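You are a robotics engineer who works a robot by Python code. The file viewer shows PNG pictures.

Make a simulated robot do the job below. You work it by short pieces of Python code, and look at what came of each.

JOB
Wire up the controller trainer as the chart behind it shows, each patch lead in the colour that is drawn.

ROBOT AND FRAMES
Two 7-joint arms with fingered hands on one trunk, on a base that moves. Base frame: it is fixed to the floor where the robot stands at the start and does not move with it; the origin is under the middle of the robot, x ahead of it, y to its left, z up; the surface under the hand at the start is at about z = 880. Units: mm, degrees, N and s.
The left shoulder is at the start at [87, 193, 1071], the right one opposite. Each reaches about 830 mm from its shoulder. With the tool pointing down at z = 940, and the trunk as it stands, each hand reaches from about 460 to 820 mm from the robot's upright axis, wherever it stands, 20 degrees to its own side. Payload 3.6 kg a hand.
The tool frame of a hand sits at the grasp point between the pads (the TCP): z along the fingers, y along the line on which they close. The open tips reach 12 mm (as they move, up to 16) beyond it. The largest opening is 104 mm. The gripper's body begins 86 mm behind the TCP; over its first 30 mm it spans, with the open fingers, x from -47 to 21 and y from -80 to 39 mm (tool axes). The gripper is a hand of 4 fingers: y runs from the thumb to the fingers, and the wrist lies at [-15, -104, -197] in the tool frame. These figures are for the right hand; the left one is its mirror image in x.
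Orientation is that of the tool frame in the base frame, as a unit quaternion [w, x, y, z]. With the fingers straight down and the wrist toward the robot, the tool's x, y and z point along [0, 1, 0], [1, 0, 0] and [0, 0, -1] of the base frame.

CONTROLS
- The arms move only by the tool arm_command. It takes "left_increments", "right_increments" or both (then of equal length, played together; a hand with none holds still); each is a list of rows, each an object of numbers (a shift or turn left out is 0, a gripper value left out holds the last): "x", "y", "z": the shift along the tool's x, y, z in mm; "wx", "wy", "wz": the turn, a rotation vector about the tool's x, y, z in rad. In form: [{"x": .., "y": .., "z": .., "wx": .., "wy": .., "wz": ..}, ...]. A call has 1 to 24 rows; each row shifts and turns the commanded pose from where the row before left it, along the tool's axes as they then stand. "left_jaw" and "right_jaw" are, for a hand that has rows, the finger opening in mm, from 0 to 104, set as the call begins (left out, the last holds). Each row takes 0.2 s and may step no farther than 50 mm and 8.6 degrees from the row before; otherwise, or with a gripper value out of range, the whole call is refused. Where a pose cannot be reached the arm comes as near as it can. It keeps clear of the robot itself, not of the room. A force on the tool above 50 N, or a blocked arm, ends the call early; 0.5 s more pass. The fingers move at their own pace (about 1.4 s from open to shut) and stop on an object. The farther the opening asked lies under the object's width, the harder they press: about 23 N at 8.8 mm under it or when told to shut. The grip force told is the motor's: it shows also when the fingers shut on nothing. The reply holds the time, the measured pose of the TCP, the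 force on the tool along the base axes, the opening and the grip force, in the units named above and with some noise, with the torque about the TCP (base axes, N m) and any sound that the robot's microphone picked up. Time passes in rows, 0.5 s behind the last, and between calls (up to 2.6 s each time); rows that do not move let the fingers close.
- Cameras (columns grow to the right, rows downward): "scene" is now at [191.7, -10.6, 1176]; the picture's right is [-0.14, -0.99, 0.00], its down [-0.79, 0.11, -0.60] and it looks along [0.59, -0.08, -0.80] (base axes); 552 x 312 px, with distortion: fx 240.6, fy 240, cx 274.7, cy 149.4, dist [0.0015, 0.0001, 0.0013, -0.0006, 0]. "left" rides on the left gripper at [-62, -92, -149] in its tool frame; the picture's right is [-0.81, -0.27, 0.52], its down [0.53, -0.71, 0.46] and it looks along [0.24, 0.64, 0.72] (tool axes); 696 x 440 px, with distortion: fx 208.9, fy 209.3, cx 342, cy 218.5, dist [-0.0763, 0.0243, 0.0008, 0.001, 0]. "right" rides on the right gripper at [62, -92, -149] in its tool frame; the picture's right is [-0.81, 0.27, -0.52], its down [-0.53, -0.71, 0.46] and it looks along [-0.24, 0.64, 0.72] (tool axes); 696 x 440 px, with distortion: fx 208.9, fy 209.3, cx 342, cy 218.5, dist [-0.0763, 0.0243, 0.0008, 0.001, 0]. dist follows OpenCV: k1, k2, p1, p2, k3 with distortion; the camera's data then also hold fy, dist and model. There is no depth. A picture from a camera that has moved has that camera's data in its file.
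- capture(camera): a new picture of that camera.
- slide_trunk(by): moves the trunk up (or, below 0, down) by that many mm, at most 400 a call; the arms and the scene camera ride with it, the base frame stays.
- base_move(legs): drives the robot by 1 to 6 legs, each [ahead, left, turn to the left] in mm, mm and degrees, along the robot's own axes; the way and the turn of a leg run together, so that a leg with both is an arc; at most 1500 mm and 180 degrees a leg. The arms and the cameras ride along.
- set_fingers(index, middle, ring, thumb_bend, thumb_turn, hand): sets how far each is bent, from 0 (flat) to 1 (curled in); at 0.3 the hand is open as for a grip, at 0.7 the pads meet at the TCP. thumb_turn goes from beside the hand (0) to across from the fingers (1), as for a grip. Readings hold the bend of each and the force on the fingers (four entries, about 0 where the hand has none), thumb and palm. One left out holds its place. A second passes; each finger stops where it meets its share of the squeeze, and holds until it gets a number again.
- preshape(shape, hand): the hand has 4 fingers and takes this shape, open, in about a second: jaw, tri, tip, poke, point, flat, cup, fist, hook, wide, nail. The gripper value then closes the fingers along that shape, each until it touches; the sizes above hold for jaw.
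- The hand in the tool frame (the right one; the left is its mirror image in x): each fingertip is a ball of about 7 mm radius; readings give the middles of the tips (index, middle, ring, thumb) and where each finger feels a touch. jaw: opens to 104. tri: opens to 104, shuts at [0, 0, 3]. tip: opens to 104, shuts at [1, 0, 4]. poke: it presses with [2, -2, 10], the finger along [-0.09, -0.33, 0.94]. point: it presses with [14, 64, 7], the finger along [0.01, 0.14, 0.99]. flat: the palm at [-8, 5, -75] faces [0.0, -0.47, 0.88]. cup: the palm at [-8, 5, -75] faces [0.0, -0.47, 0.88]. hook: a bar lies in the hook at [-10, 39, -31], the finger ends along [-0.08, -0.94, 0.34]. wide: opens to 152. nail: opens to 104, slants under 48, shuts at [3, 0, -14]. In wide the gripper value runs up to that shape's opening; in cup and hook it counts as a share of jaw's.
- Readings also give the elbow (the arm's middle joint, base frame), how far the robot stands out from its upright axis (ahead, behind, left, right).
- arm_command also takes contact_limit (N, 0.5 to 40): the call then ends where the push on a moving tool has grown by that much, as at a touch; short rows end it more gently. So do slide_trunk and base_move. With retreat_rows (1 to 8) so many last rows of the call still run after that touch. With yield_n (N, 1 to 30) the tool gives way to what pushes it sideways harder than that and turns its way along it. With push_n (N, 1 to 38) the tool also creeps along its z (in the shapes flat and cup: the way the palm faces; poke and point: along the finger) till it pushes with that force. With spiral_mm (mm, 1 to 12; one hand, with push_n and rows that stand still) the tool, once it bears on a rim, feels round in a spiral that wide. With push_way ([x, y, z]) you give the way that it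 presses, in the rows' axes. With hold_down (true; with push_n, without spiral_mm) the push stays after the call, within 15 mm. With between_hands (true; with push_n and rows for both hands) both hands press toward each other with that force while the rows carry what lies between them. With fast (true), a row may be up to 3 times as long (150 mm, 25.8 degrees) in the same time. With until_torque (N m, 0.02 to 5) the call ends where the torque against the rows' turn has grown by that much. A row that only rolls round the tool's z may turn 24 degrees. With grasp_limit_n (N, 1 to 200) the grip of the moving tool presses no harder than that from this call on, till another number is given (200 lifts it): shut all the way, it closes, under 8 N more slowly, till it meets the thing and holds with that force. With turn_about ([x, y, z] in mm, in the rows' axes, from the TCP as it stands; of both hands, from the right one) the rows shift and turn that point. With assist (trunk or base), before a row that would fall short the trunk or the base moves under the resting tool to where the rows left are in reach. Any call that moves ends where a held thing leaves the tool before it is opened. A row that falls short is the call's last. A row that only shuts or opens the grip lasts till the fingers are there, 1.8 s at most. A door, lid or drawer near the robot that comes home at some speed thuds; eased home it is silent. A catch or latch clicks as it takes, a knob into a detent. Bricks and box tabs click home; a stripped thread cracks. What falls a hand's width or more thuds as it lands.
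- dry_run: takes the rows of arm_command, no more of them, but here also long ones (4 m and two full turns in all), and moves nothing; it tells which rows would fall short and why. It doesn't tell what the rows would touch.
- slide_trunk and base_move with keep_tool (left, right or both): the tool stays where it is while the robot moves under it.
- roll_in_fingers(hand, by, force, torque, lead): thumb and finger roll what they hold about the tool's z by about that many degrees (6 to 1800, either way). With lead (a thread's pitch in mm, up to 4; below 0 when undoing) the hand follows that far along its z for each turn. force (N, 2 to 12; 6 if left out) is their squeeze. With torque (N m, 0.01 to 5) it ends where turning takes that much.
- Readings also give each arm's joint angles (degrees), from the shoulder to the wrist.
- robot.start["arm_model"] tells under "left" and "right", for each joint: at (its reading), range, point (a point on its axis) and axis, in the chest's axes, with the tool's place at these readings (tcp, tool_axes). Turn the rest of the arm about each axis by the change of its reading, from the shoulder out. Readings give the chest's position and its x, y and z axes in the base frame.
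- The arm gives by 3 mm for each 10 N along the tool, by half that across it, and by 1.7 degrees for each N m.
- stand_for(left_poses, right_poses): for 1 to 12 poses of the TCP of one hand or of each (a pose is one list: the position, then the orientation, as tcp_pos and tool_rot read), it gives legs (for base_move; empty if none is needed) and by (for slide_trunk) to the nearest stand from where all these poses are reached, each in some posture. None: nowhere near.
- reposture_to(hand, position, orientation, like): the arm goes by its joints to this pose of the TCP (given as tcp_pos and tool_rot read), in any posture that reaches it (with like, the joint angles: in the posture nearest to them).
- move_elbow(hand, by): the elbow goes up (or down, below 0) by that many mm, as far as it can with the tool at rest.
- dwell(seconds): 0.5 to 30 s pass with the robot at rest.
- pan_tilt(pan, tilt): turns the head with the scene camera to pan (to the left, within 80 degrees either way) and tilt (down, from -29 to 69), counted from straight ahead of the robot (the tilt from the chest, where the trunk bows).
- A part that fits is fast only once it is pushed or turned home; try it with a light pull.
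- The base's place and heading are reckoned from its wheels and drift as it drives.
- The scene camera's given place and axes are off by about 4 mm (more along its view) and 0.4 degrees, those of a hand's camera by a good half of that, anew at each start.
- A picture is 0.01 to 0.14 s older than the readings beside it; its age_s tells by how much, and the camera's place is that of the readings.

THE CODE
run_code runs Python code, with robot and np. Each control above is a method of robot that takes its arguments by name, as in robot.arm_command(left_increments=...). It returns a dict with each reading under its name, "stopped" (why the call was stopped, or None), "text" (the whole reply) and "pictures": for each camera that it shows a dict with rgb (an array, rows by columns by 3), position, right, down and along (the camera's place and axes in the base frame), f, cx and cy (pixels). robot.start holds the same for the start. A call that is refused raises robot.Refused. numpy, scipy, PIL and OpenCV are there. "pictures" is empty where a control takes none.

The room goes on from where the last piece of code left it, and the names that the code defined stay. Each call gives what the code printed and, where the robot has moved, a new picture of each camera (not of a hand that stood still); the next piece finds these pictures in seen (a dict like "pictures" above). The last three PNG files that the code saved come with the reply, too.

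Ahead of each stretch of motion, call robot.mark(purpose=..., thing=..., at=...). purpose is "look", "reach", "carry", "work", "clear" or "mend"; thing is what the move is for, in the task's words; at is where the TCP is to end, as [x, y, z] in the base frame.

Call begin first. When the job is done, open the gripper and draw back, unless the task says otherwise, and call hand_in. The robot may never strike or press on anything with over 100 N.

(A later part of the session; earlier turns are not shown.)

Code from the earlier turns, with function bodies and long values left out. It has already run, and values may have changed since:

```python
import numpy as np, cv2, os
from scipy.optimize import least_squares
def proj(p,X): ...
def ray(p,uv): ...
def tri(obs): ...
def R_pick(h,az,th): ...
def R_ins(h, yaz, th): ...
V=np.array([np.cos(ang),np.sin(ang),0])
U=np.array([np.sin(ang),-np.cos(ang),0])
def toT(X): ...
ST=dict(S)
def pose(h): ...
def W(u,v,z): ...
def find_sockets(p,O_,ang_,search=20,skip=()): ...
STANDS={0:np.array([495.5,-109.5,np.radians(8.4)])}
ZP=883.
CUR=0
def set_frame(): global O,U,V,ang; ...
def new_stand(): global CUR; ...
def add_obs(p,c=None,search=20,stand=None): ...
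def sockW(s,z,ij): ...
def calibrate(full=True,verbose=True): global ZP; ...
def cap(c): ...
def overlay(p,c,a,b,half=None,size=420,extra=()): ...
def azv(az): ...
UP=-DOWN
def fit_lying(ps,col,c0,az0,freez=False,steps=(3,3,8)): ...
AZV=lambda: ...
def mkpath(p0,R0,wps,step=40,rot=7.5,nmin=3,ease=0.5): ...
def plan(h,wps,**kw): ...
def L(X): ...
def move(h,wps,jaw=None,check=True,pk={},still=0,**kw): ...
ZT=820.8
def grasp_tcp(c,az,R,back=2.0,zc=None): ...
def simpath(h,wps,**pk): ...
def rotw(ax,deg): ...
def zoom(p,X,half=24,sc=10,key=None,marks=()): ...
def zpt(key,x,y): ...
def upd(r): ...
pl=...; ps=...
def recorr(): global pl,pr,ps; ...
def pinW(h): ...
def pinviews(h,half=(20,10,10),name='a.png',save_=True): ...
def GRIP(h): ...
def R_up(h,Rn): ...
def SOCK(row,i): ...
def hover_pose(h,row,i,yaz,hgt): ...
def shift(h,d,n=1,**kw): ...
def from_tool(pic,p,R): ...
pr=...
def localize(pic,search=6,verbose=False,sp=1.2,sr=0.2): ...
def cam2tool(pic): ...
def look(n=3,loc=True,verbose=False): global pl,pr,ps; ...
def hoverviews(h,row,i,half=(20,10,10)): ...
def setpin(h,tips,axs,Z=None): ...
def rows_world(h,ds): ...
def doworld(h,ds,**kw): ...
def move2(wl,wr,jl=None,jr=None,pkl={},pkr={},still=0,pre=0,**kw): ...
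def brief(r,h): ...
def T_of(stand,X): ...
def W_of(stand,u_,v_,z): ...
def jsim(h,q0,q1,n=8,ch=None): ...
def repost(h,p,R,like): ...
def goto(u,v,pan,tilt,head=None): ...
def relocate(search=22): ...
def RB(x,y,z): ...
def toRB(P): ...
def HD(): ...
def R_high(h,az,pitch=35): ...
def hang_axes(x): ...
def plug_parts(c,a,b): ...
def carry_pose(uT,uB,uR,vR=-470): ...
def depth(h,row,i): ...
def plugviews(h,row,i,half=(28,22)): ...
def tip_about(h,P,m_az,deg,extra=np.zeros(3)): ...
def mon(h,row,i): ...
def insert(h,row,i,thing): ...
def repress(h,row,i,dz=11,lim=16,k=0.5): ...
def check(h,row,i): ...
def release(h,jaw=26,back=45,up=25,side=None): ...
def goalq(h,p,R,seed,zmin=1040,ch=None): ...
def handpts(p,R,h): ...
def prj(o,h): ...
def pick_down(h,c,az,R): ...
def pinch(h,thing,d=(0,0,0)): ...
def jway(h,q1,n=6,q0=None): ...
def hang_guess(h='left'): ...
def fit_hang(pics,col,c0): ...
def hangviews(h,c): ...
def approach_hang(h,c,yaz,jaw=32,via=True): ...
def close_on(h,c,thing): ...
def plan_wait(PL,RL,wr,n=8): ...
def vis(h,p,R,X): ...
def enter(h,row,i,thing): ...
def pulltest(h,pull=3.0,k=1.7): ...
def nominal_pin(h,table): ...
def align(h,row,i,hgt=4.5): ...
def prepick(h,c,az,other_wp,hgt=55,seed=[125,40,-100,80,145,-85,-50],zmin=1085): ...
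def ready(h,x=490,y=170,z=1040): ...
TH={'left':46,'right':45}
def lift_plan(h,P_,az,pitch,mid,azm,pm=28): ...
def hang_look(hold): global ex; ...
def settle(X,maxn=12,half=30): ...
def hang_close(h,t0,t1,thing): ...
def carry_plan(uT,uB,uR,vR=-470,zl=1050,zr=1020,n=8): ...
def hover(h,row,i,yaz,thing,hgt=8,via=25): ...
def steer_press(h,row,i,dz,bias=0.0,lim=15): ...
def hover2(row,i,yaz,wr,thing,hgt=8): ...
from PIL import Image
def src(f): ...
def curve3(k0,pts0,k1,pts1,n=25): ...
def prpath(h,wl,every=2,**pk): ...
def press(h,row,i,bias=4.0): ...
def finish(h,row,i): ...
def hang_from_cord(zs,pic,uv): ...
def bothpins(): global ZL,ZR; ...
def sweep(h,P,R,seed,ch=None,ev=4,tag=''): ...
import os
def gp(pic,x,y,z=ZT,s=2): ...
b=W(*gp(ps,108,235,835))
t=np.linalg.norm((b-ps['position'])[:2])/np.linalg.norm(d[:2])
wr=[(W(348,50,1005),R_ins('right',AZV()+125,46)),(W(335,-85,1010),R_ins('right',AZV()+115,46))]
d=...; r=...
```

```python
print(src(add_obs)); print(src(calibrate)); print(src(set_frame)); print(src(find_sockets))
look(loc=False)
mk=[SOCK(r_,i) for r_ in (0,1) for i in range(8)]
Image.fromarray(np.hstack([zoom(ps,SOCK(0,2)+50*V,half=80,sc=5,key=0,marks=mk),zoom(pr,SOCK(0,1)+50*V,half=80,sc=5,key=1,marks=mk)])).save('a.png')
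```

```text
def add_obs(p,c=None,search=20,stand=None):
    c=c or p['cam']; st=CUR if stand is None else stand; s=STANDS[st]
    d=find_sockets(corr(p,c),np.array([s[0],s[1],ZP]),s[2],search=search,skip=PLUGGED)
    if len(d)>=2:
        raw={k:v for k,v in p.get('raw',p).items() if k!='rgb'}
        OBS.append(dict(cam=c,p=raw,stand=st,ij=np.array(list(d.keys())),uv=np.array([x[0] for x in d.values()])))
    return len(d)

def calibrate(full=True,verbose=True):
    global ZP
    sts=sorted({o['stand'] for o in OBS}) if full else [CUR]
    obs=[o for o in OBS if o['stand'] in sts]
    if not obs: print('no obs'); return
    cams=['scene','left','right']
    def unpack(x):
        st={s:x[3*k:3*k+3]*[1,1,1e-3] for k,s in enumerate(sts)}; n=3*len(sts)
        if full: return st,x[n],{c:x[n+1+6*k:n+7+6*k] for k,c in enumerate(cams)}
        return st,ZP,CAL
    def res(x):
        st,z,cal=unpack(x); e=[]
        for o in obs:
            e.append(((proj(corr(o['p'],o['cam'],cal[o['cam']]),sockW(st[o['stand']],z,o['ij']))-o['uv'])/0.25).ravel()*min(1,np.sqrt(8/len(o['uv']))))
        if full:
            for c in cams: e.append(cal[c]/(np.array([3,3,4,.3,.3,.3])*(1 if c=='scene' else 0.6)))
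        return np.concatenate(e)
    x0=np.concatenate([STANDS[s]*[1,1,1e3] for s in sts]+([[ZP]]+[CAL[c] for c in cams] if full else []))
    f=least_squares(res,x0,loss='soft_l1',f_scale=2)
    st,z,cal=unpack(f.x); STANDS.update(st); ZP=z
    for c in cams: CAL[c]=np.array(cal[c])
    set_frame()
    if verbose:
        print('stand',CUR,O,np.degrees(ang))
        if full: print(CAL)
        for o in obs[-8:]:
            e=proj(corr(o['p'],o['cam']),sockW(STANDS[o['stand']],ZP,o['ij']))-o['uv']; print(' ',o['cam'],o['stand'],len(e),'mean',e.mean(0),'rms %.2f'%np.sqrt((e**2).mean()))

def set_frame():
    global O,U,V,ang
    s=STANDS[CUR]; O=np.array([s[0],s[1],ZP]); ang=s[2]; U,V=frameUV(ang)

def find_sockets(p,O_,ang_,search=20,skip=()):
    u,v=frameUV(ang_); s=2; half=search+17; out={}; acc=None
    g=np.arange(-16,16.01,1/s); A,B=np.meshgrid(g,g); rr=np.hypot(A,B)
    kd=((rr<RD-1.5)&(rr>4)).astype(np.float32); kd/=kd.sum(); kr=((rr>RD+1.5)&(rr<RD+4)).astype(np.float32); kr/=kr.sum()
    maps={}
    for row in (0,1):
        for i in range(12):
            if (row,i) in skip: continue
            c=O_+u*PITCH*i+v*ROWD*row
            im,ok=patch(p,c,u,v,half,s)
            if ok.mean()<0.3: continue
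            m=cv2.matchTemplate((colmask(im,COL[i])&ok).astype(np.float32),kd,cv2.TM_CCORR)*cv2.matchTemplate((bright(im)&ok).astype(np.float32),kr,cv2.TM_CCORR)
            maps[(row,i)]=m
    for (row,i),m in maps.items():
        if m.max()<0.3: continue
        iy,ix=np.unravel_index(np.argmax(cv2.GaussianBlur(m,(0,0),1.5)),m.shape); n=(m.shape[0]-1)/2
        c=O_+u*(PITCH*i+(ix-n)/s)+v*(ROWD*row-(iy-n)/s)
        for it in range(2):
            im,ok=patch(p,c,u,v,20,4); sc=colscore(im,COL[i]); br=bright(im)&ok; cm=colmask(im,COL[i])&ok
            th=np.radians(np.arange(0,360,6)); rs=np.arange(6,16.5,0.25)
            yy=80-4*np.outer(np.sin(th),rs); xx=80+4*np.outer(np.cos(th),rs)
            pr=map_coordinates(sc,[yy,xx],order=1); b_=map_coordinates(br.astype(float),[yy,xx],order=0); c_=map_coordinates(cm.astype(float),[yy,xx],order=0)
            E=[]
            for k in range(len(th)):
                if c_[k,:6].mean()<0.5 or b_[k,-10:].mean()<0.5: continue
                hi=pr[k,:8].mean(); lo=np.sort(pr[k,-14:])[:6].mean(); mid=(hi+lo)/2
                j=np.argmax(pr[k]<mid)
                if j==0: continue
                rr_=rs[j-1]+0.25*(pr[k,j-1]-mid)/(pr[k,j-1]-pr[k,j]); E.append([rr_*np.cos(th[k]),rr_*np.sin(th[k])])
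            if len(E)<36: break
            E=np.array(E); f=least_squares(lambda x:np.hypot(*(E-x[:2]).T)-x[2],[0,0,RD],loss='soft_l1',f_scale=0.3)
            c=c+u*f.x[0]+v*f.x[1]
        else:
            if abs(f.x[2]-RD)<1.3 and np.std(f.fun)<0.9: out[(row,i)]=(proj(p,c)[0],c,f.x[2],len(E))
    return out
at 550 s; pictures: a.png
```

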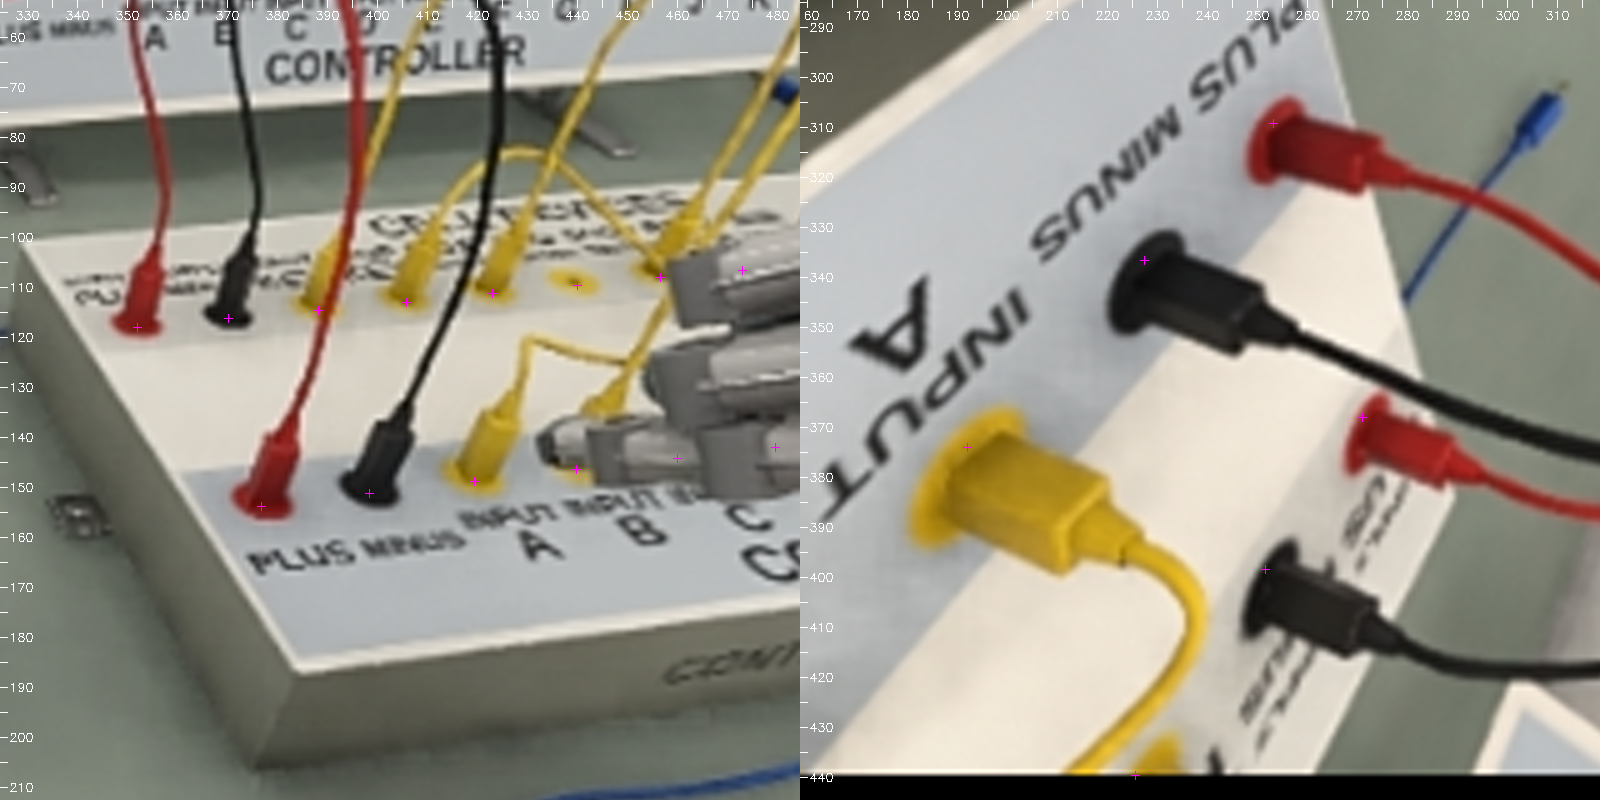

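```python
def manual_frame(items):
    def res(x):
        s=STANDS[CUR]+x*[1,1,1e-3]
        return np.r_[np.concatenate([proj(z[0],sockW(s,ZP,np.array([ij])))[0]-z[1] for ij,z in items]),x[2]/30]
    f=least_squares(res,np.zeros(3)); STANDS[CUR]=STANDS[CUR]+f.x*[1,1,1e-3]; set_frame(); print('shift',f.x,'res',np.round(f.fun,1))
    x,y,hd=ST['robot x, y, heading']; print('robot T',toT([x,y,0])[:2],'heading rel %.1f'%(hd-AZV()))
manual_frame([((0,0),zpt(0,264,501)),((0,1),zpt(0,369,489)),((1,5),zpt(0,574,281)),((1,0),zpt(0,137,323)),((0,0),zpt(1,1276,140)),((0,1),zpt(1,1147,282)),((0,2),zpt(1,967,477))])
c0=W(-331,-62,825.8)
c,az=fit_lying([pl],'b',c0,AZV()+180,steps=(6,6,8)); c,az=fit_lying([pl,pr],'b',c,az); c,az=fit_lying([pl,pr],'b',c,az)
print(toT(c),az-AZV(),toRB(c))
Image.fromarray(np.hstack([overlay(q,c,azv(az),UP,size=400) for q in (ps,pl,pr)])).save('a.png')
```

```text
shift [ 4.69 -0.85  3.58] res [-0.6 -0.7 -0.4 -0.8 -0.3 -0.4 -0.2 -0.3 -0.9  0.2 -0.9 -0.2 -0.4 -0.8  0.1]
robot T [-258.86 -504.19] heading rel 1.0
[-332.42  -64.65  825.8 ] 180.57950574465985 [440.78  65.7  825.8 ]
at 550 s; pictures: a.png
```

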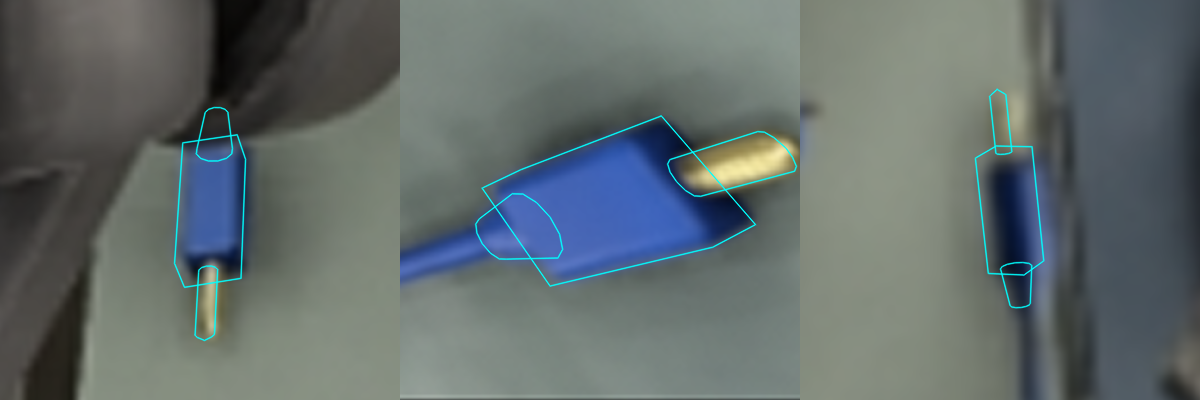

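```python
Rp=R_pick('left',az,45); tg=grasp_tcp(c,az,Rp,back=1.0); pre=tg+[0,0,35]
wl=[(pre+[0,0,25]+35*U,R_pick('left',az,45)@rotw([0,1,0],0)),(pre,Rp)][1:]; prpath('left',wl,rot=8)
robot.mark(purpose="reach", thing="first blue lead: near plug", at=L(tg))
r=move('left',wl,pk=dict(rot=8))
if r is not None and not r['stopped']:
    look(loc=False); dd=pick_down('left',c,az,Rp); print(ST['left_fingertips'])
```

```text
[111  35 -75 141  46 -66  -3] e 0 tcp [-210.  -81.  936.] kn [-164. -107.  980.] cam [-321. -217.  997.] elb [-613. -156. 1021.] wr [-333. -193. 1085.]
[113  38 -73 135  63 -62  -7] e 0 tcp [-227.  -78.  926.] kn [-180.  -94.  974.] cam [-335. -199. 1016.] elb [-628. -164. 1032.] wr [-346. -158. 1097.]
[113  40 -72 125  84 -62 -16] e 0 tcp [-249.  -75.  913.] kn [-201.  -76.  962.] cam [-353. -167. 1036.] elb [-638. -170. 1036.] wr [-364. -105. 1102.]
[112  40 -72 113 101 -67 -24] e 0 tcp [-271.  -71.  900.] kn [-222.  -58.  947.] cam [-372. -127. 1046.] elb [-637. -171. 1030.] wr [-383.  -49. 1093.]
[110  38 -72 100 114 -75 -29] e 0 tcp [-293.  -68.  887.] kn [-244.  -41.  928.] cam [-391.  -82. 1045.] elb [-629. -167. 1019.] wr [-402.    6. 1068.]
[108  35 -73  86 124 -85 -31] e 0 tcp [-316.  -64.  874.] kn [-266.  -27.  905.] cam [-410.  -35. 1032.] elb [-614. -160. 1007.] wr [-422.   56. 1030.]
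[106  32 -75  74 130 -94 -32] e 0 tcp [-332.  -61.  865.] kn [-283.  -18.  886.] cam [-425.   -1. 1014.] elb [-598. -154.  996.] wr [-439.   88.  994.]
left t 552.8 stop: None | T [-331.   -61.8  865.2] F [0.0, 0.2, -0.5] w 28.6 ff 0.1 q [104  31 -72  74 128 -95 -31] elbowT [-595. -157.  988.]
   err [-0.07 -1.52  0.51] deg 0.34
left t 553.6 stop: None | T [-331.5  -62.   841. ] F [0.1, -1.0, -0.9] w 28.6 ff 0.1 q [103  31 -74  72 127 -93 -34] elbowT [-594. -155.  982.]
   err [-0.37 -1.12 -0.79] deg 0.19
left t 555.0 stop: stopped in row 4 (left hand): the force on the tool changed by as much as was asked; the commanded pose now lies on the row's line, as far along as the tool got | T [-332.1  -60.6  831.9] F [0.9, 0.4, -1.1] w 22.8 ff 0.6 q [102  30 -74  71 126 -93 -35] elbowT [-592. -157.  976.]
   err [ 0.83 -0.12  3.61] deg 0.29
finger forces [0.6, 0.0, 0.1, 0.1, 0.7, 0.0]
grip - plug (along, across, z) [-2.69 -1.21  6.4 ]
[[-0.3, 11.9, 1.8], [8.9, -3.9, -50.1], [24.1, -7.3, -57.4], [-0.9, -14.4, 1.7]]
at 555 s; pictures: scene, left, a.png
```

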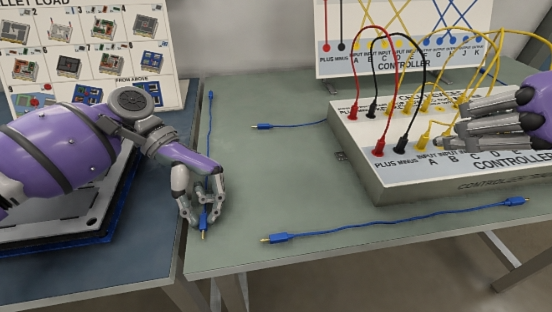

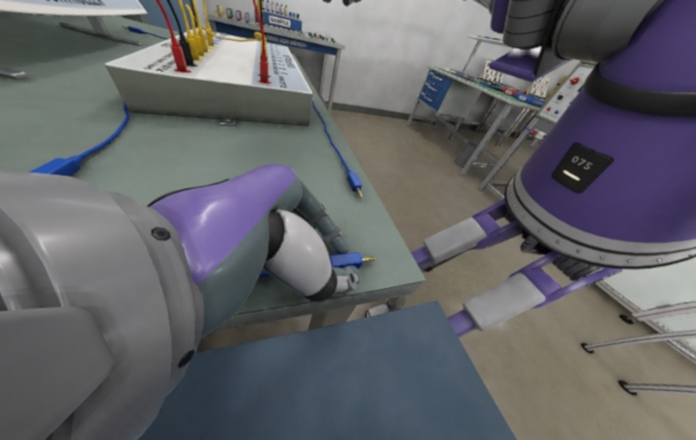

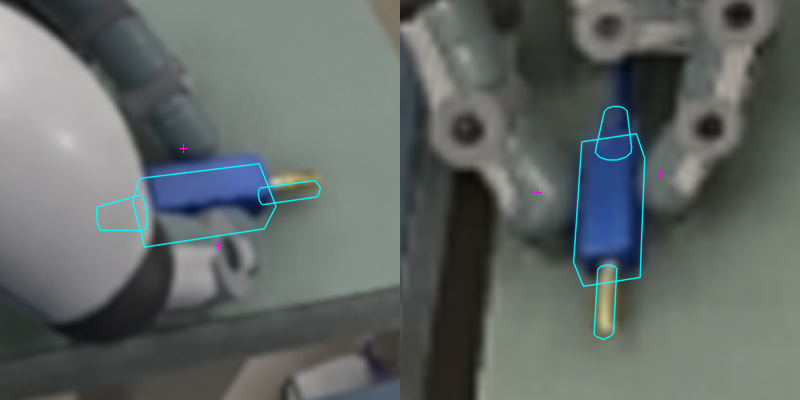

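```python
def gripoff(h,c,az):
    look(loc=False); p,R=pose(h); tips=[p+R@np.array(t) for t in ST[h+'_fingertips']]; g=(tips[0]+tips[3])/2; a=azv(az); d=g-c
    print('grip - plug',np.array([d@a,d@np.cross(UP,a),d[2]]),ST[h+'_fingertips'],ST[h+'_finger forces'])
    Image.fromarray(np.hstack([overlay(q,c,azv(az),UP,size=500,extra=tips[::3]) for q in (ps,pl if h=='left' else pr)])).save('a.png')
r=doworld('left',[[0,0,0],[0,0,-1.5],[0,0,-1.5],[0,0,-1.0],[0,0,0]],contact_limit=2.5)
gripoff('left',c,az)
```

```text
t 556.0 stop stopped in row 3 (left hand): the held thing left the tool; the comman | moved uvz [0.12 0.07 0.5 ] F uvz [0.05 0.19 0.1 ] Tq [0.0, -0.03, -0.01] w 28.7 ff 0.0 0.4
grip - plug [-1.78 -0.82  4.76] [[0.5, 20.1, 4.5], [8.2, -4.2, -48.4], [24.6, -7.0, -54.6], [0.0, -22.0, 3.5]] [0.0, 0.1, 0.1, 0.0, 0.4, 0.1]
at 556 s; pictures: scene, left, a.png
```

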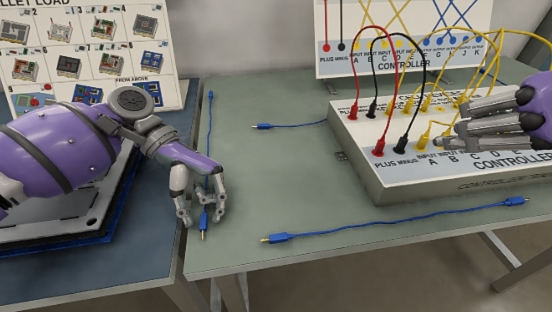

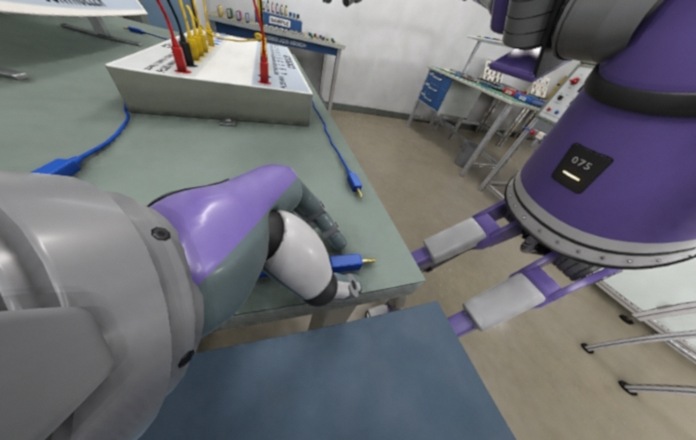

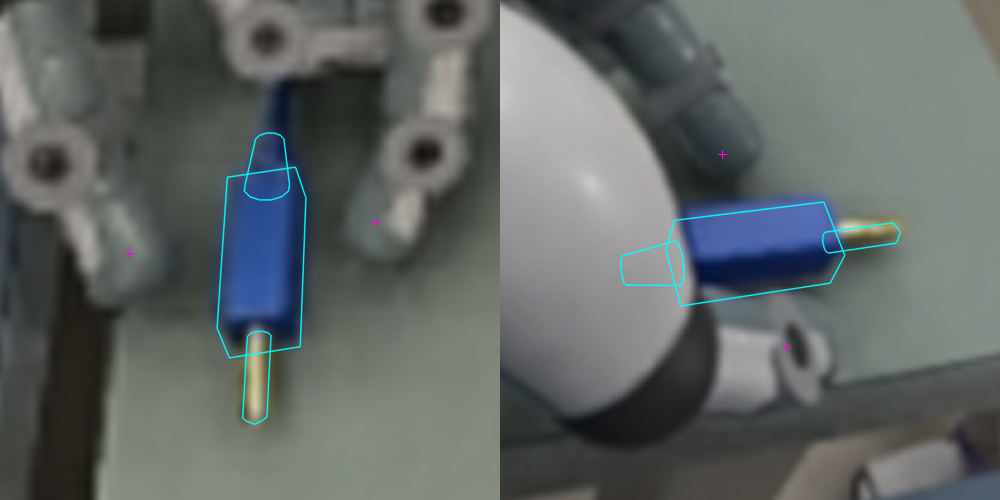

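```python
r=pinch('left','first blue lead: near plug',d=np.array([0,0,-0.8])+0.8*azv(az))
TH['left']=45; nominal_pin('left',True); look(loc=False); pinviews('left',half=(20,20,20))
p,R=pose('left')
Ph=RB(555,-50,1385); Rh=R_high('left',-65,35); print(toT(Ph))
w=[(p+[0,0,50],R),(W(-322,-15,1080),R_high('left',-140,18)),(W(-305,30,1270),R_high('left',-100,30)),(Ph,Rh)]
prpath('left',w,every=2,step=35)
rows=plan('left',w,step=35); print(len(rows),robot.dry_run(left_increments=rows[:24])['text'][:300])
wr=[(W(-70,-95,1000),R_ins('right',HD()+115,46)),(RB(470,-105,985),R_ins('right',HD()+115,46))]
prpath('right',wr)
```

```text
left t 557.5 stop: None | T [-332.3  -60.4  831.8] F [0.4, -0.1, 0.2] w 8.3 ff 10.2 q [102  30 -74  71 126 -93 -35] elbowT [-590. -158.  977.]
[[-2.8, 10.8, 4.1], [8.4, -3.3, -50.7], [25.0, -6.8, -58.9], [-0.9, -11.4, 3.2]] [10.2, 0.1, 0.1, 0.0, 11.5, 0.1]
[-218.77   51.62 1385.  ]
[104  31 -73  72 127 -94 -33] e 0 tcp [-333.  -60.  850.] kn [-283.  -17.  871.] cam [-425.    0. 1000.] elb [-594. -155.  986.] wr [-438.   89.  980.]
[108  34 -70  77 133 -93 -22] e 0 tcp [-332.  -58.  918.] kn [-288.   -8.  937.] cam [-434.   -1. 1062.] elb [-613. -159. 1008.] wr [-458.   84. 1037.]
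[111  39 -66  80 138 -86  -8] e 0 tcp [-329.  -43.  983.] kn [-299.   17.  999.] cam [-448.    1. 1118.] elb [-634. -168. 1027.] wr [-489.   76. 1084.]
[115  42 -64  82 141 -78   6] e 0 tcp [-324.  -24. 1048.] kn [-309.   43. 1058.] cam [-457.    4. 1175.] elb [-650. -177. 1047.] wr [-512.   64. 1132.]
[120  46 -63  86 141 -68  20] e 0 tcp [-320.   -7. 1115.] kn [-322.   62. 1121.] cam [-463.   -4. 1233.] elb [-667. -190. 1071.] wr [-528.   38. 1183.]
[128  50 -64  91 137 -56  37] e 0 tcp [-314.    9. 1184.] kn [-333.   75. 1187.] cam [-462.  -20. 1293.] elb [-679. -204. 1101.] wr [-532.    4. 1238.]
[139  51 -70  94 127 -46  58] e 0 tcp [-308.   25. 1250.] kn [-342.   84. 1249.] cam [-452.  -36. 1351.] elb [-684. -216. 1139.] wr [-521.  -31. 1290.]
[153  49 -80  97 110 -39  87] e 0 tcp [-293.   39. 1305.] kn [-341.   88. 1301.] cam [-422.  -55. 1400.] elb [-676. -230. 1189.] wr [-487.  -68. 1336.]
[167  41 -89  98  86 -41 122] e 0 tcp [-255.   47. 1353.] kn [-314.   83. 1348.] cam [-360.  -77. 1443.] elb [-640. -238. 1249.] wr [-417. -105. 1377.]
[167  30 -82  94  70 -57 139] e 0 tcp [-219.   52. 1385.] kn [-283.   76. 1378.] cam [-301.  -91. 1472.] elb [-591. -218. 1271.] wr [-350. -129. 1404.]
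19 every row is in reach
left fingertips at the last pose, as now bent (base frame): [[472.0, 171.0, 1384.0], [426.0, 205.0, 1384.0], [416.0, 210.0, 1368.0], [454.0, 157.0, 1383.0]]
[  87  109  -43  124  153  -59 -123] e 0 tcp [   5. -109. 1013.] kn [ -31. -150. 1055.] cam [ 152. -206. 1072.] elb [ 233. -462. 1140.] wr [ 156. -184. 1160.]
[  81  101  -35  130  143  -52 -110] e 0 tcp [ -51. -100. 1003.] kn [ -86. -141. 1045.] cam [  97. -195. 1062.] elb [ 240. -425. 1120.] wr [ 101. -173. 1151.]
[ 79  75 -26 132 115 -59 -81] e 0 tcp [-118.  -72.  992.] kn [-154. -113. 1034.] cam [  30. -166. 1051.] elb [ 227. -328. 1029.] wr [  33. -144. 1140.]
[ 88  60 -34 127 102 -64 -73] e 0 tcp [-162.  -32.  985.] kn [-198.  -74. 1027.] cam [ -14. -127. 1044.] elb [ 190. -260.  994.] wr [ -11. -105. 1133.]
at 557 s; pictures: scene, left, a.png
```

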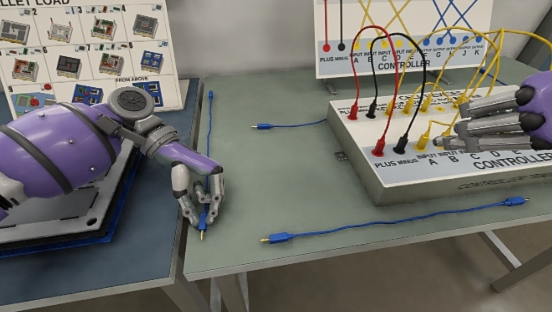

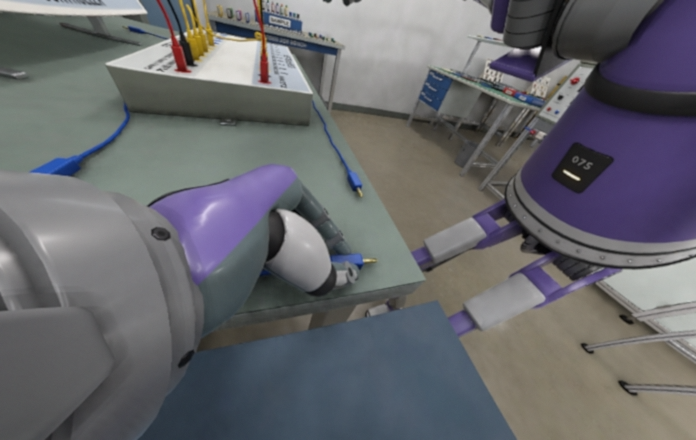

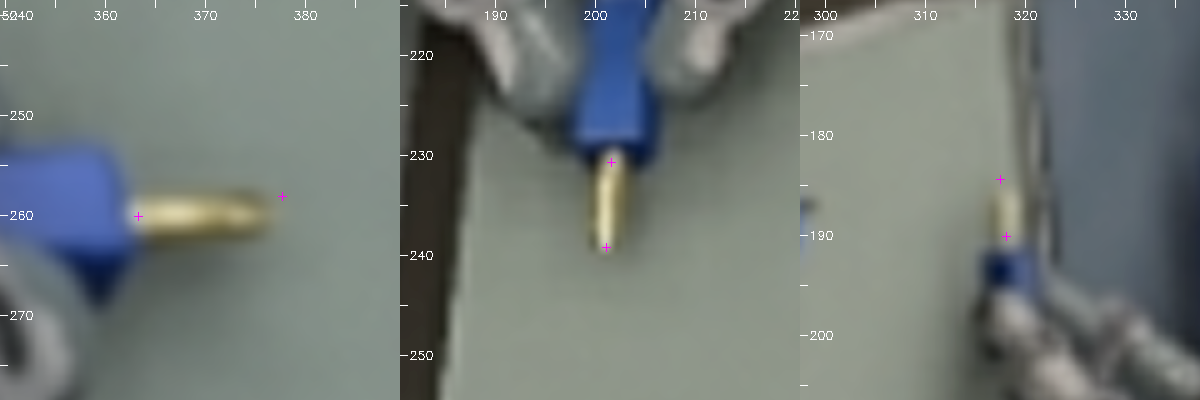

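```python
robot.mark(purpose="carry", thing="first blue lead: lift", at=L(Ph))
r=move2(w,wr,pkl=dict(step=30))
r=upd(robot.pan_tilt(pan=-10,tilt=32))
print(ST['left_fingertips'],ST['left_finger forces'])
hang_look('left')
```

```text
left t 562.3 stop: None | T [-214.8   49.7 1382.1] F [0.6, 0.0, 0.0] w 8.4 ff 9.0 q [157  28 -68  94  64 -65 135] elbowT [-579. -186. 1242.]
   err [-0.92 -4.32 -2.9 ]
right t 562.3 stop: None | T [-162.6  -34.4  981.7] F [-0.2, -0.1, 0.4] w 29.1 ff 0.0 q [ 91  62 -39 127 103 -61 -73] elbowT [ 195. -267. 1005.]
   err [-2.05 -0.14 -3.3 ]
[[-2.8, 10.8, 4.1], [7.5, -2.1, -58.8], [24.7, -3.1, -65.5], [-1.0, -12.2, 3.0]] [8.4, 0.0, 0.0, 0.0, 8.7, 0.0]
settle [1] 568.1
at 568 s; pictures: scene, right, left, a.png
```

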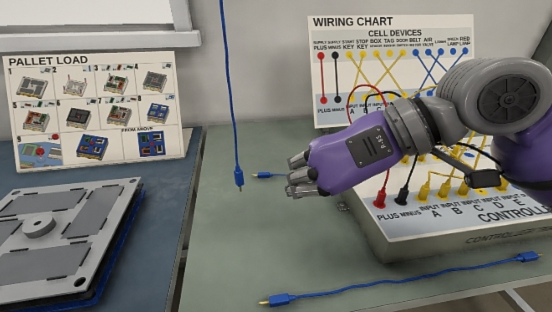

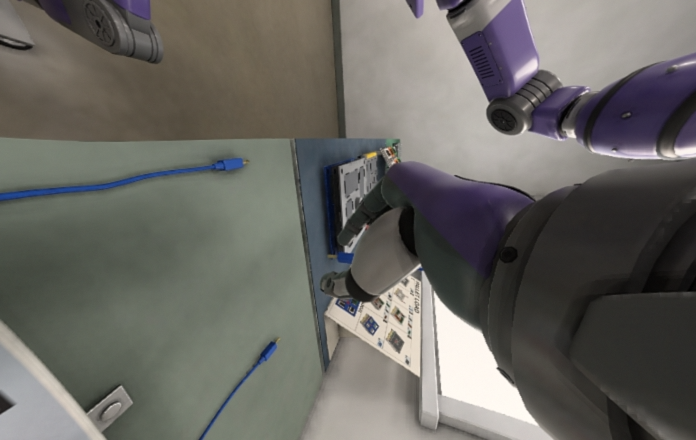

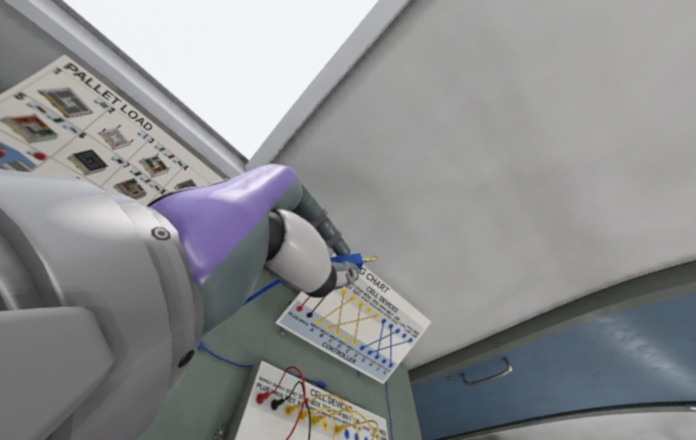

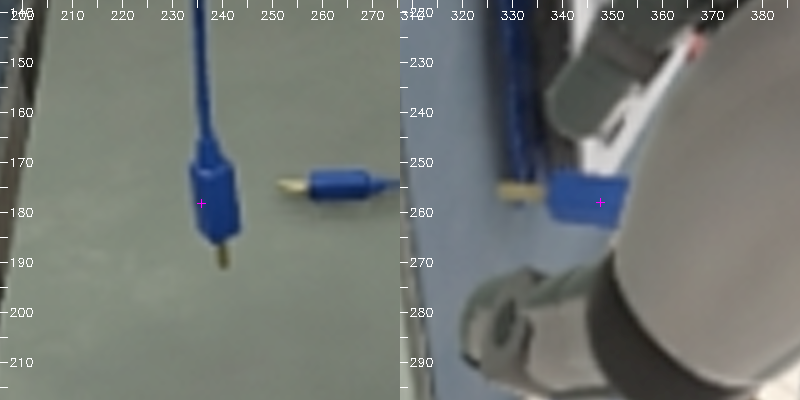

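```python
tip,res=tri([zpt(0,224,269),zpt(1,497,189)]); c=tip+[0,0,31]; print(toRB(c),toT(c),res)
robot.mark(purpose="reach", thing="first blue lead: hanging plug", at=L(c))
r=approach_hang('right',c,HD()+115)
```

```text
[531.01 -14.38 956.68] [-253.96   27.    956.68] [array([0. , 0.4]), array([0.4, 0.4])]
right t 569.8 stop: None | T [-258.    28.3  959.4] F [0.9, -1.1, 1.1] w 29.1 ff 0.1 q [ 97  41 -49 115  86 -62 -67] elbowT [ 114. -183.  978.]
   err [ 2.02  4.47 -1.21] deg 0.41
settle [6] 571.5
at 571 s; pictures: scene, right, a.png
```

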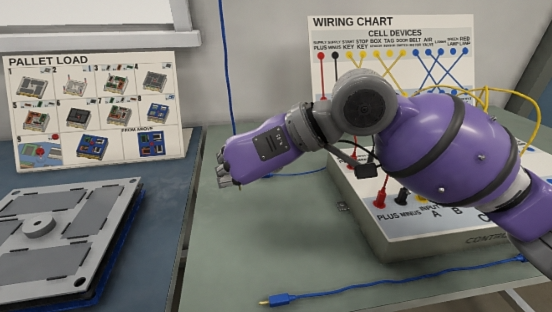

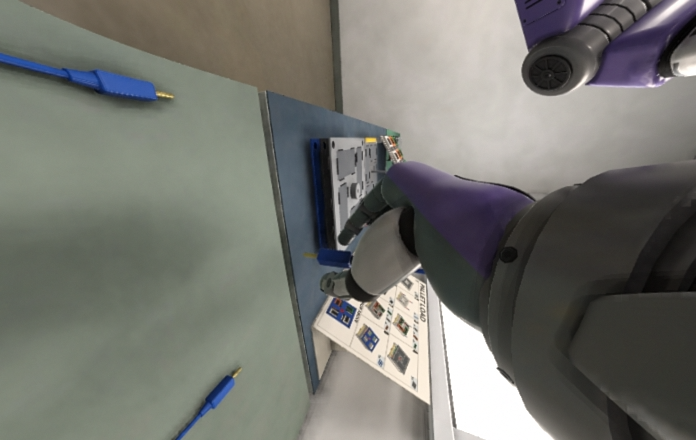

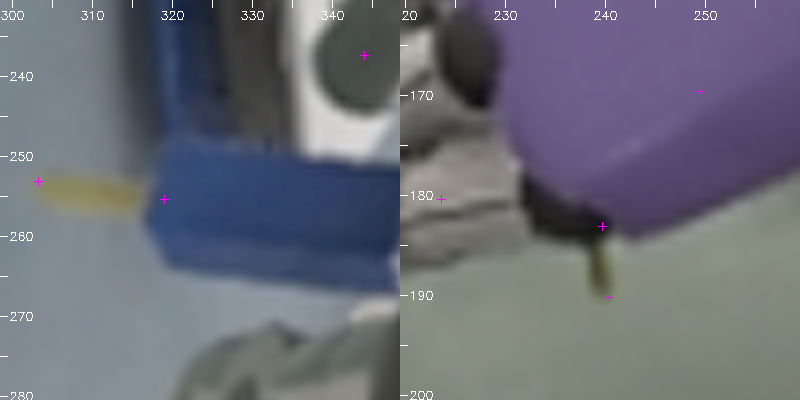

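```python
TH['right']=46
hang_close('right',(29,187),(602,298),'first blue lead: hanging plug')
print(ST['right_finger forces'])
wl,wr=carry_plan(308,396,255,vR=-470,zr=1200)
```

```text
[array([0.2, 0.1]), array([0. , 0.1])] plug - grip (e,y,z) [-1.5  -1.   -3.25]
right t 573.1 stop: None | T [-255.    25.7  957.8] F [-0.3, -0.4, 0.7] w 5.7 ff 21.3 q [ 97  42 -49 116  86 -61 -67] elbowT [ 116. -186.  974.]
[[0.1, 9.7, 4.1], [-8.2, -2.7, -53.3], [-25.2, -7.4, -61.0], [-0.4, -10.2, 3.3]]
[21.3, 0.0, 0.0, 0.0, 21.4, 0.0]
L [ 553.  -55. 1384.] R [529. -14. 959.] d 427 qR [ 97.  42. -49. 116.  86. -61. -67.] qL [157.  28. -68.  94.  64. -65. 135.]
L [ 540.  -80. 1327.] R [555. -28. 987.] d 344 qR [101.  40. -47. 110.  88. -66. -69.] qL [154.  27. -68.  98.  66. -64. 114.]
L [ 523.  -96. 1272.] R [ 575.  -42. 1016.] d 266 qR [105.  38. -45. 104.  90. -71. -71.] qL [150.  27. -68. 102.  69. -63.  93.]
L [ 503. -106. 1220.] R [ 590.  -54. 1047.] d 200 qR [108.  36. -43.  98.  92. -75. -73.] qL [146.  27. -68. 106.  71. -62.  73.]
L [ 484. -111. 1174.] R [ 599.  -66. 1078.] d 156 qR [112.  34. -41.  92.  94. -80. -75.] qL [143.  27. -68. 109.  74. -61.  52.]
L [ 464. -114. 1134.] R [ 604.  -76. 1110.] d 146 qR [116.  32. -39.  86.  96. -84. -77.] qL [139.  26. -68. 113.  76. -60.  31.]
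L [ 443. -117. 1100.] R [ 603.  -85. 1141.] d 167 qR [120.  30. -37.  81.  98. -89. -79.] qL [135.  26. -68. 117.  79. -59.  10.]
L [ 422. -120. 1072.] R [ 599.  -92. 1171.] d 204 qR [124.  28. -35.  75.  99. -94. -81.] qL [132.  26. -68. 121.  81. -58. -10.]
L [ 398. -126. 1050.] R [ 590.  -98. 1200.] d 245 qR [128.  27. -33.  69. 101. -98. -83.] qL [128.  25. -68. 125.  84. -57. -31.]
at 573 s; pictures: scene, right, a.png
```

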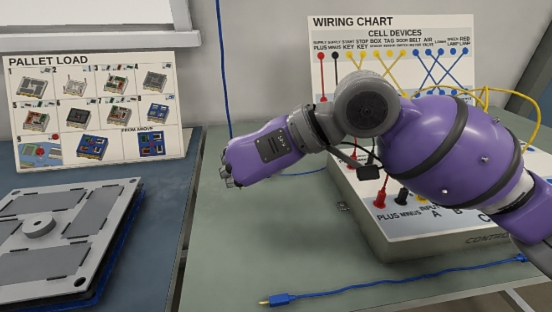

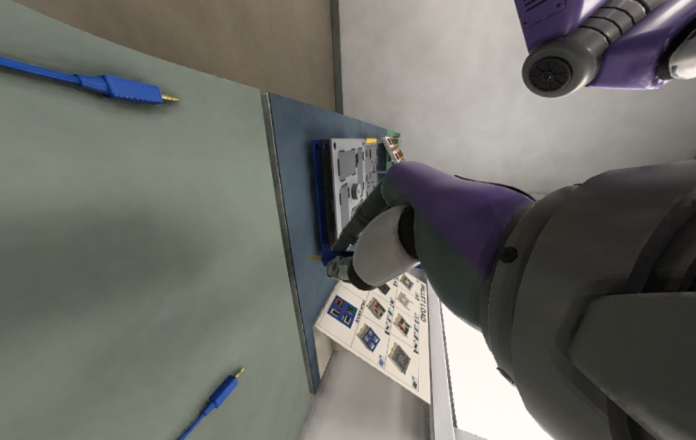

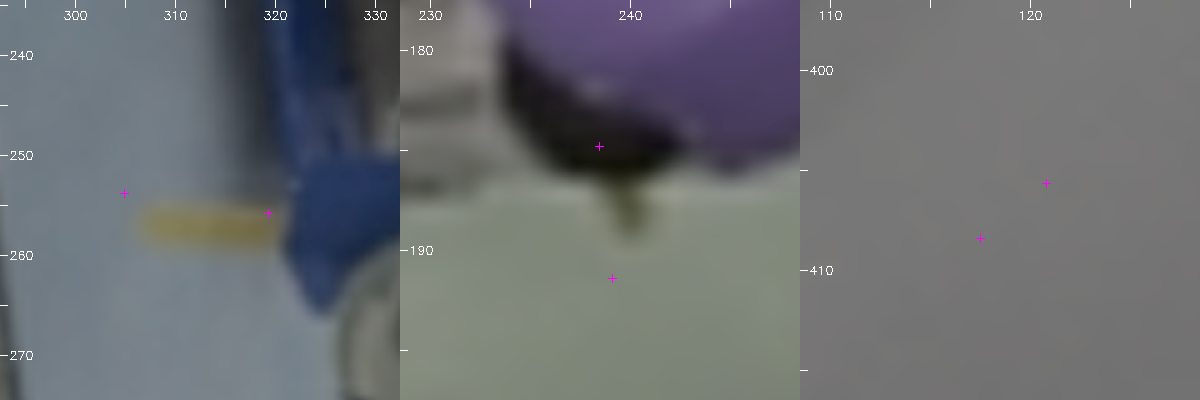

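```python
setpin('right',[(135,223),(631,240),None],[(280,233),None,None])
x,y,hd=ST['robot x, y, heading']; P0=np.array([x,y,0.])
pts=[W(-200,-602,0),W(315,-604,0),W(335,-472,0)]; legs=[]
for t in pts:
    d=rotw(UP,-hd)@(t-P0); legs.append([float(d[0]),float(d[1]),0.]); P0=t
print(np.round(legs))
robot.mark(purpose="carry", thing="first blue lead to BELT MOTOR and OUTPUT H", at=L(W(345,58,958)))
r=upd(robot.base_move(legs=legs)); new_stand(); print(r['stopped'],r['time'],r['left_gripper_width'],r['right_gripper_width'])
r=upd(robot.pan_tilt(pan=-4,tilt=40))
```

```text
right tip T [-254.56   28.77  925.48] [array([0., 0.]), array([0. , 0.2])] axis uv [2.7 3. ] plane res [0.0] tool (array([21.54, -2.79, 25.88]), array([ 0.7 , -0.07,  0.71])) dir from grip [ 0.7  -0.08  0.71]
[[ -99.  -57.    0.]
 [ -11. -515.    0.]
 [ 132.  -22.    0.]]
None 580.3 9.5 5.8
at 582 s; pictures: scene, right, left
```

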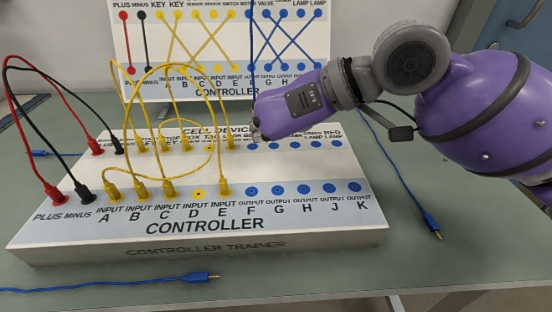

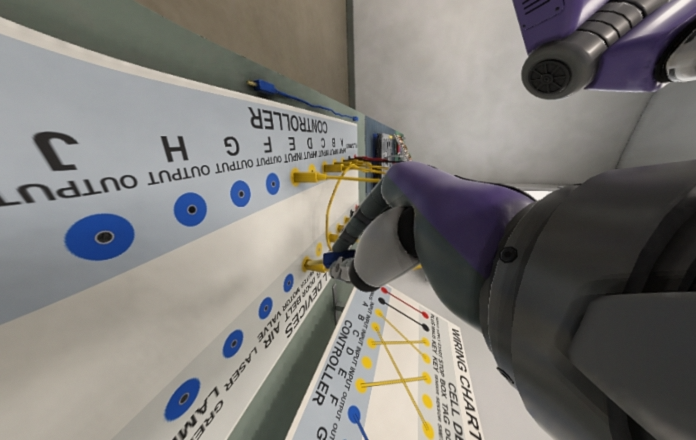

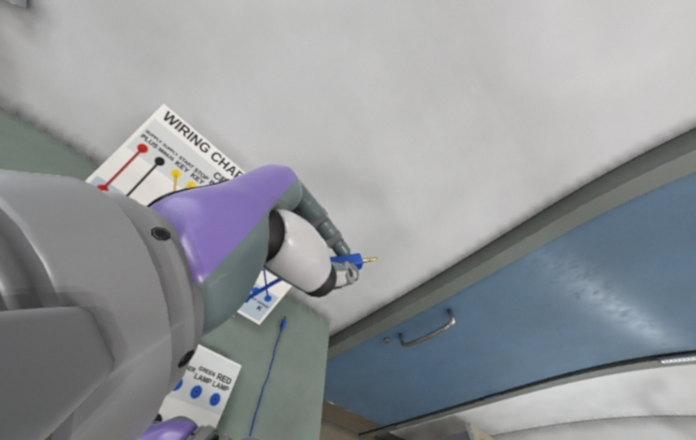

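```python
relocate(search=30); pinviews('right',half=(20,10,20))
def spheres(h,p,R,pts):
    s=1 if h=='right' else -1; t=lambda v:p+R@np.array([v[0]*s,v[1],v[2]])
    return [(t([22,0,24]),6),(t([0,0,0]),18),(t([-12,35,-40]),30),(t([0,-40,-40]),18),(t([-12,-10,-95]),45),(t([-15,-60,-145]),38),(t([62,-92,-149]),32),(pts[5],55),(0.62*pts[5]+0.38*pts[3],72),(pts[3],60)]
def clear2(wl,wr,pkl={},pkr={}):
    n=max(len(plan('left',wl,**pkl)),len(plan('right',wr,**pkr))); out=[]
    S={}
    for h,w,pk in (('left',wl,pkl),('right',wr,pkr)):
        p0,R0=pose(h); pp,rr=mkpath(p0,R0,w,nmin=n,**pk); o=simpath(h,w,nmin=n,**pk); S[h]=[spheres(h,p,R,t[3]) for p,R,t in zip(pp,rr,o)]
    for a,b in zip(S['left'],S['right']):
        D=np.array([[np.linalg.norm(x[0]-y[0])-x[1]-y[1] for y in b] for x in a]); i,j=np.unravel_index(D.argmin(),D.shape); out.append((int(D.min()),int(i),int(j)))
    print('clearance',min(out),[o[0] for o in out])
def wait_path(PL,yaz=-122,n=8,zmin=1100):
    q=goalq('left',PL,R_ins('left',AZV()+yaz,45),[125,45,-75,130,90,-45,-45],zmin=zmin)
    return [(t[1],t[2]) for t in jsim('left',ST['left_joint angles'],q,n=n)[1:]]
wl=wait_path(W(381,-75,1050)); hp,hR=hover_pose('right',1,7,120,8)
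wr=[(hp+[0,0,40]+14*U-15*V,hR),(hp+[0,0,20]+5*U,hR),(hp,hR)]
prpath('left',wl,every=3); prpath('right',wr); clear2(wl,wr,pkl=dict(step=40,rot=8))
```

```text
sockets seen [12, 10, 3] O [469.66 -39.87 880.88] ang 13.25 robot T [ 336.01 -474.51] heading rel 2.2 L [ 371.52   81.29 1384.  ] R [333.5   58.34 959.55]
[157  28 -69  95  64 -64 132] e 0 tcp [ 374.   79. 1375.] kn [ 310.  104. 1372.] cam [ 296.  -65. 1463.] elb [  10. -166. 1238.] wr [ 243. -101. 1397.]
[156  30 -71  99  70 -61 111] e 0 tcp [ 385.   65. 1319.] kn [ 328.   98. 1340.] cam [ 318.  -77. 1418.] elb [  -1. -166. 1229.] wr [ 242.  -99. 1372.]
[154  32 -74 103  75 -58  89] e 0 tcp [ 391.   48. 1266.] kn [ 351.   86. 1306.] cam [ 330.  -95. 1368.] elb [ -10. -166. 1219.] wr [ 240.  -97. 1346.]
[152  34 -75 108  79 -55  67] e 0 tcp [ 392.   28. 1216.] kn [ 373.   66. 1270.] cam [ 328. -115. 1316.] elb [ -19. -166. 1209.] wr [ 239.  -97. 1321.]
[150  36 -76 112  84 -52  45] e 0 tcp [ 388.    8. 1171.] kn [ 392.   39. 1233.] cam [ 315. -135. 1264.] elb [ -28. -165. 1196.] wr [ 236.  -99. 1295.]
[147  38 -77 117  89 -50  22] e 0 tcp [ 384.  -12. 1131.] kn [ 407.    4. 1194.] cam [ 293. -150. 1216.] elb [ -36. -164. 1182.] wr [ 234. -104. 1269.]
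[144  39 -77 121  93 -49  -2] e 0 tcp [ 380.  -32. 1097.] kn [ 415.  -37. 1157.] cam [ 266. -157. 1174.] elb [ -43. -163. 1166.] wr [ 231. -111. 1244.]
[139  41 -76 126  97 -47 -26] e 0 tcp [ 379.  -54. 1069.] kn [ 416.  -81. 1121.] cam [ 241. -158. 1137.] elb [ -50. -162. 1148.] wr [ 227. -120. 1219.]
[136  42 -75 130 100 -47 -45] e 0 tcp [ 381.  -75. 1050.] kn [ 412. -120. 1092.] cam [ 224. -153. 1112.] elb [ -55. -161. 1131.] wr [ 224. -129. 1200.]
[ 98  39 -49 107  91 -63 -74] e 0 tcp [329.  84. 962.] kn [ 297.   42. 1006.] cam [ 483.   -3. 1019.] elb [ 695. -134.  978.] wr [ 488.   21. 1107.]
[ 96  33 -50  95  93 -61 -84] e 0 tcp [309. 117. 923.] kn [279.  76. 968.] cam [467.  36. 978.] elb [ 667. -124.  960.] wr [ 473.   63. 1065.]
clearance (39, 0, 7) [242, 230, 207, 184, 163, 142, 120, 98, 77, 61, 48, 41, 39, 42, 48, 50, 50, 52, 58, 65, 74, 79, 83, 86]
at 583 s; pictures: a.png
```

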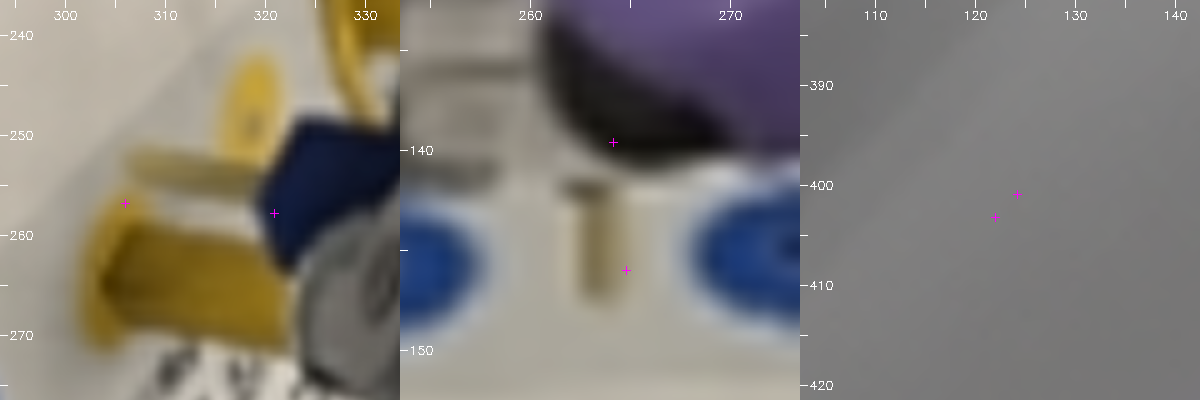

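```python
setpin('right',[(123,163),(598,308),None],[(260,182),(597,200),None])
hp,hR=hover_pose('right',1,7,120,8)
wr=[(hp+[0,0,40]+14*U-15*V,hR),(hp+[0,0,20]+5*U,hR),(hp,hR)]
robot.mark(purpose="carry", thing="blue plug to BELT MOTOR", at=L(hp))
r=move2(wl,wr,pkl=dict(step=40,rot=8.2),still=1)
look(); hoverviews('right',1,7,half=(20,10,20))
```

```text
right tip T [331.51  60.33 924.73] [array([-0., -0.]), array([-0. , -0.3])] axis uv [-1.2  0.8] plane res [-0.1, 0.3] tool (array([23.36,  0.75, 25.97]), array([0.71, 0.01, 0.71])) dir from grip [0.72 0.02 0.69]
left t 588.3 stop: None | T [ 380.1  -76.3 1047.8] F [-0.2, 0.6, -0.5] w 9.6 ff 9.1 q [133  42 -72 131  99 -49 -44] elbowT [ -54. -160. 1122.]
   err [-1.45  0.6  -2.19]
right t 588.3 stop: None | T [304.3 115.5 923.3] F [0.7, 1.2, -0.3] w 5.2 ff 22.5 q [ 97  32 -51  96  90 -63 -84] elbowT [ 660. -124.  965.]
   err [-4.19  4.2  -0.47]
pin tip - socket (u,v,z) [-0.76  0.38  8.07] axis [-0.3 -0.1]
at 588 s; pictures: scene, right, left, a.png
```

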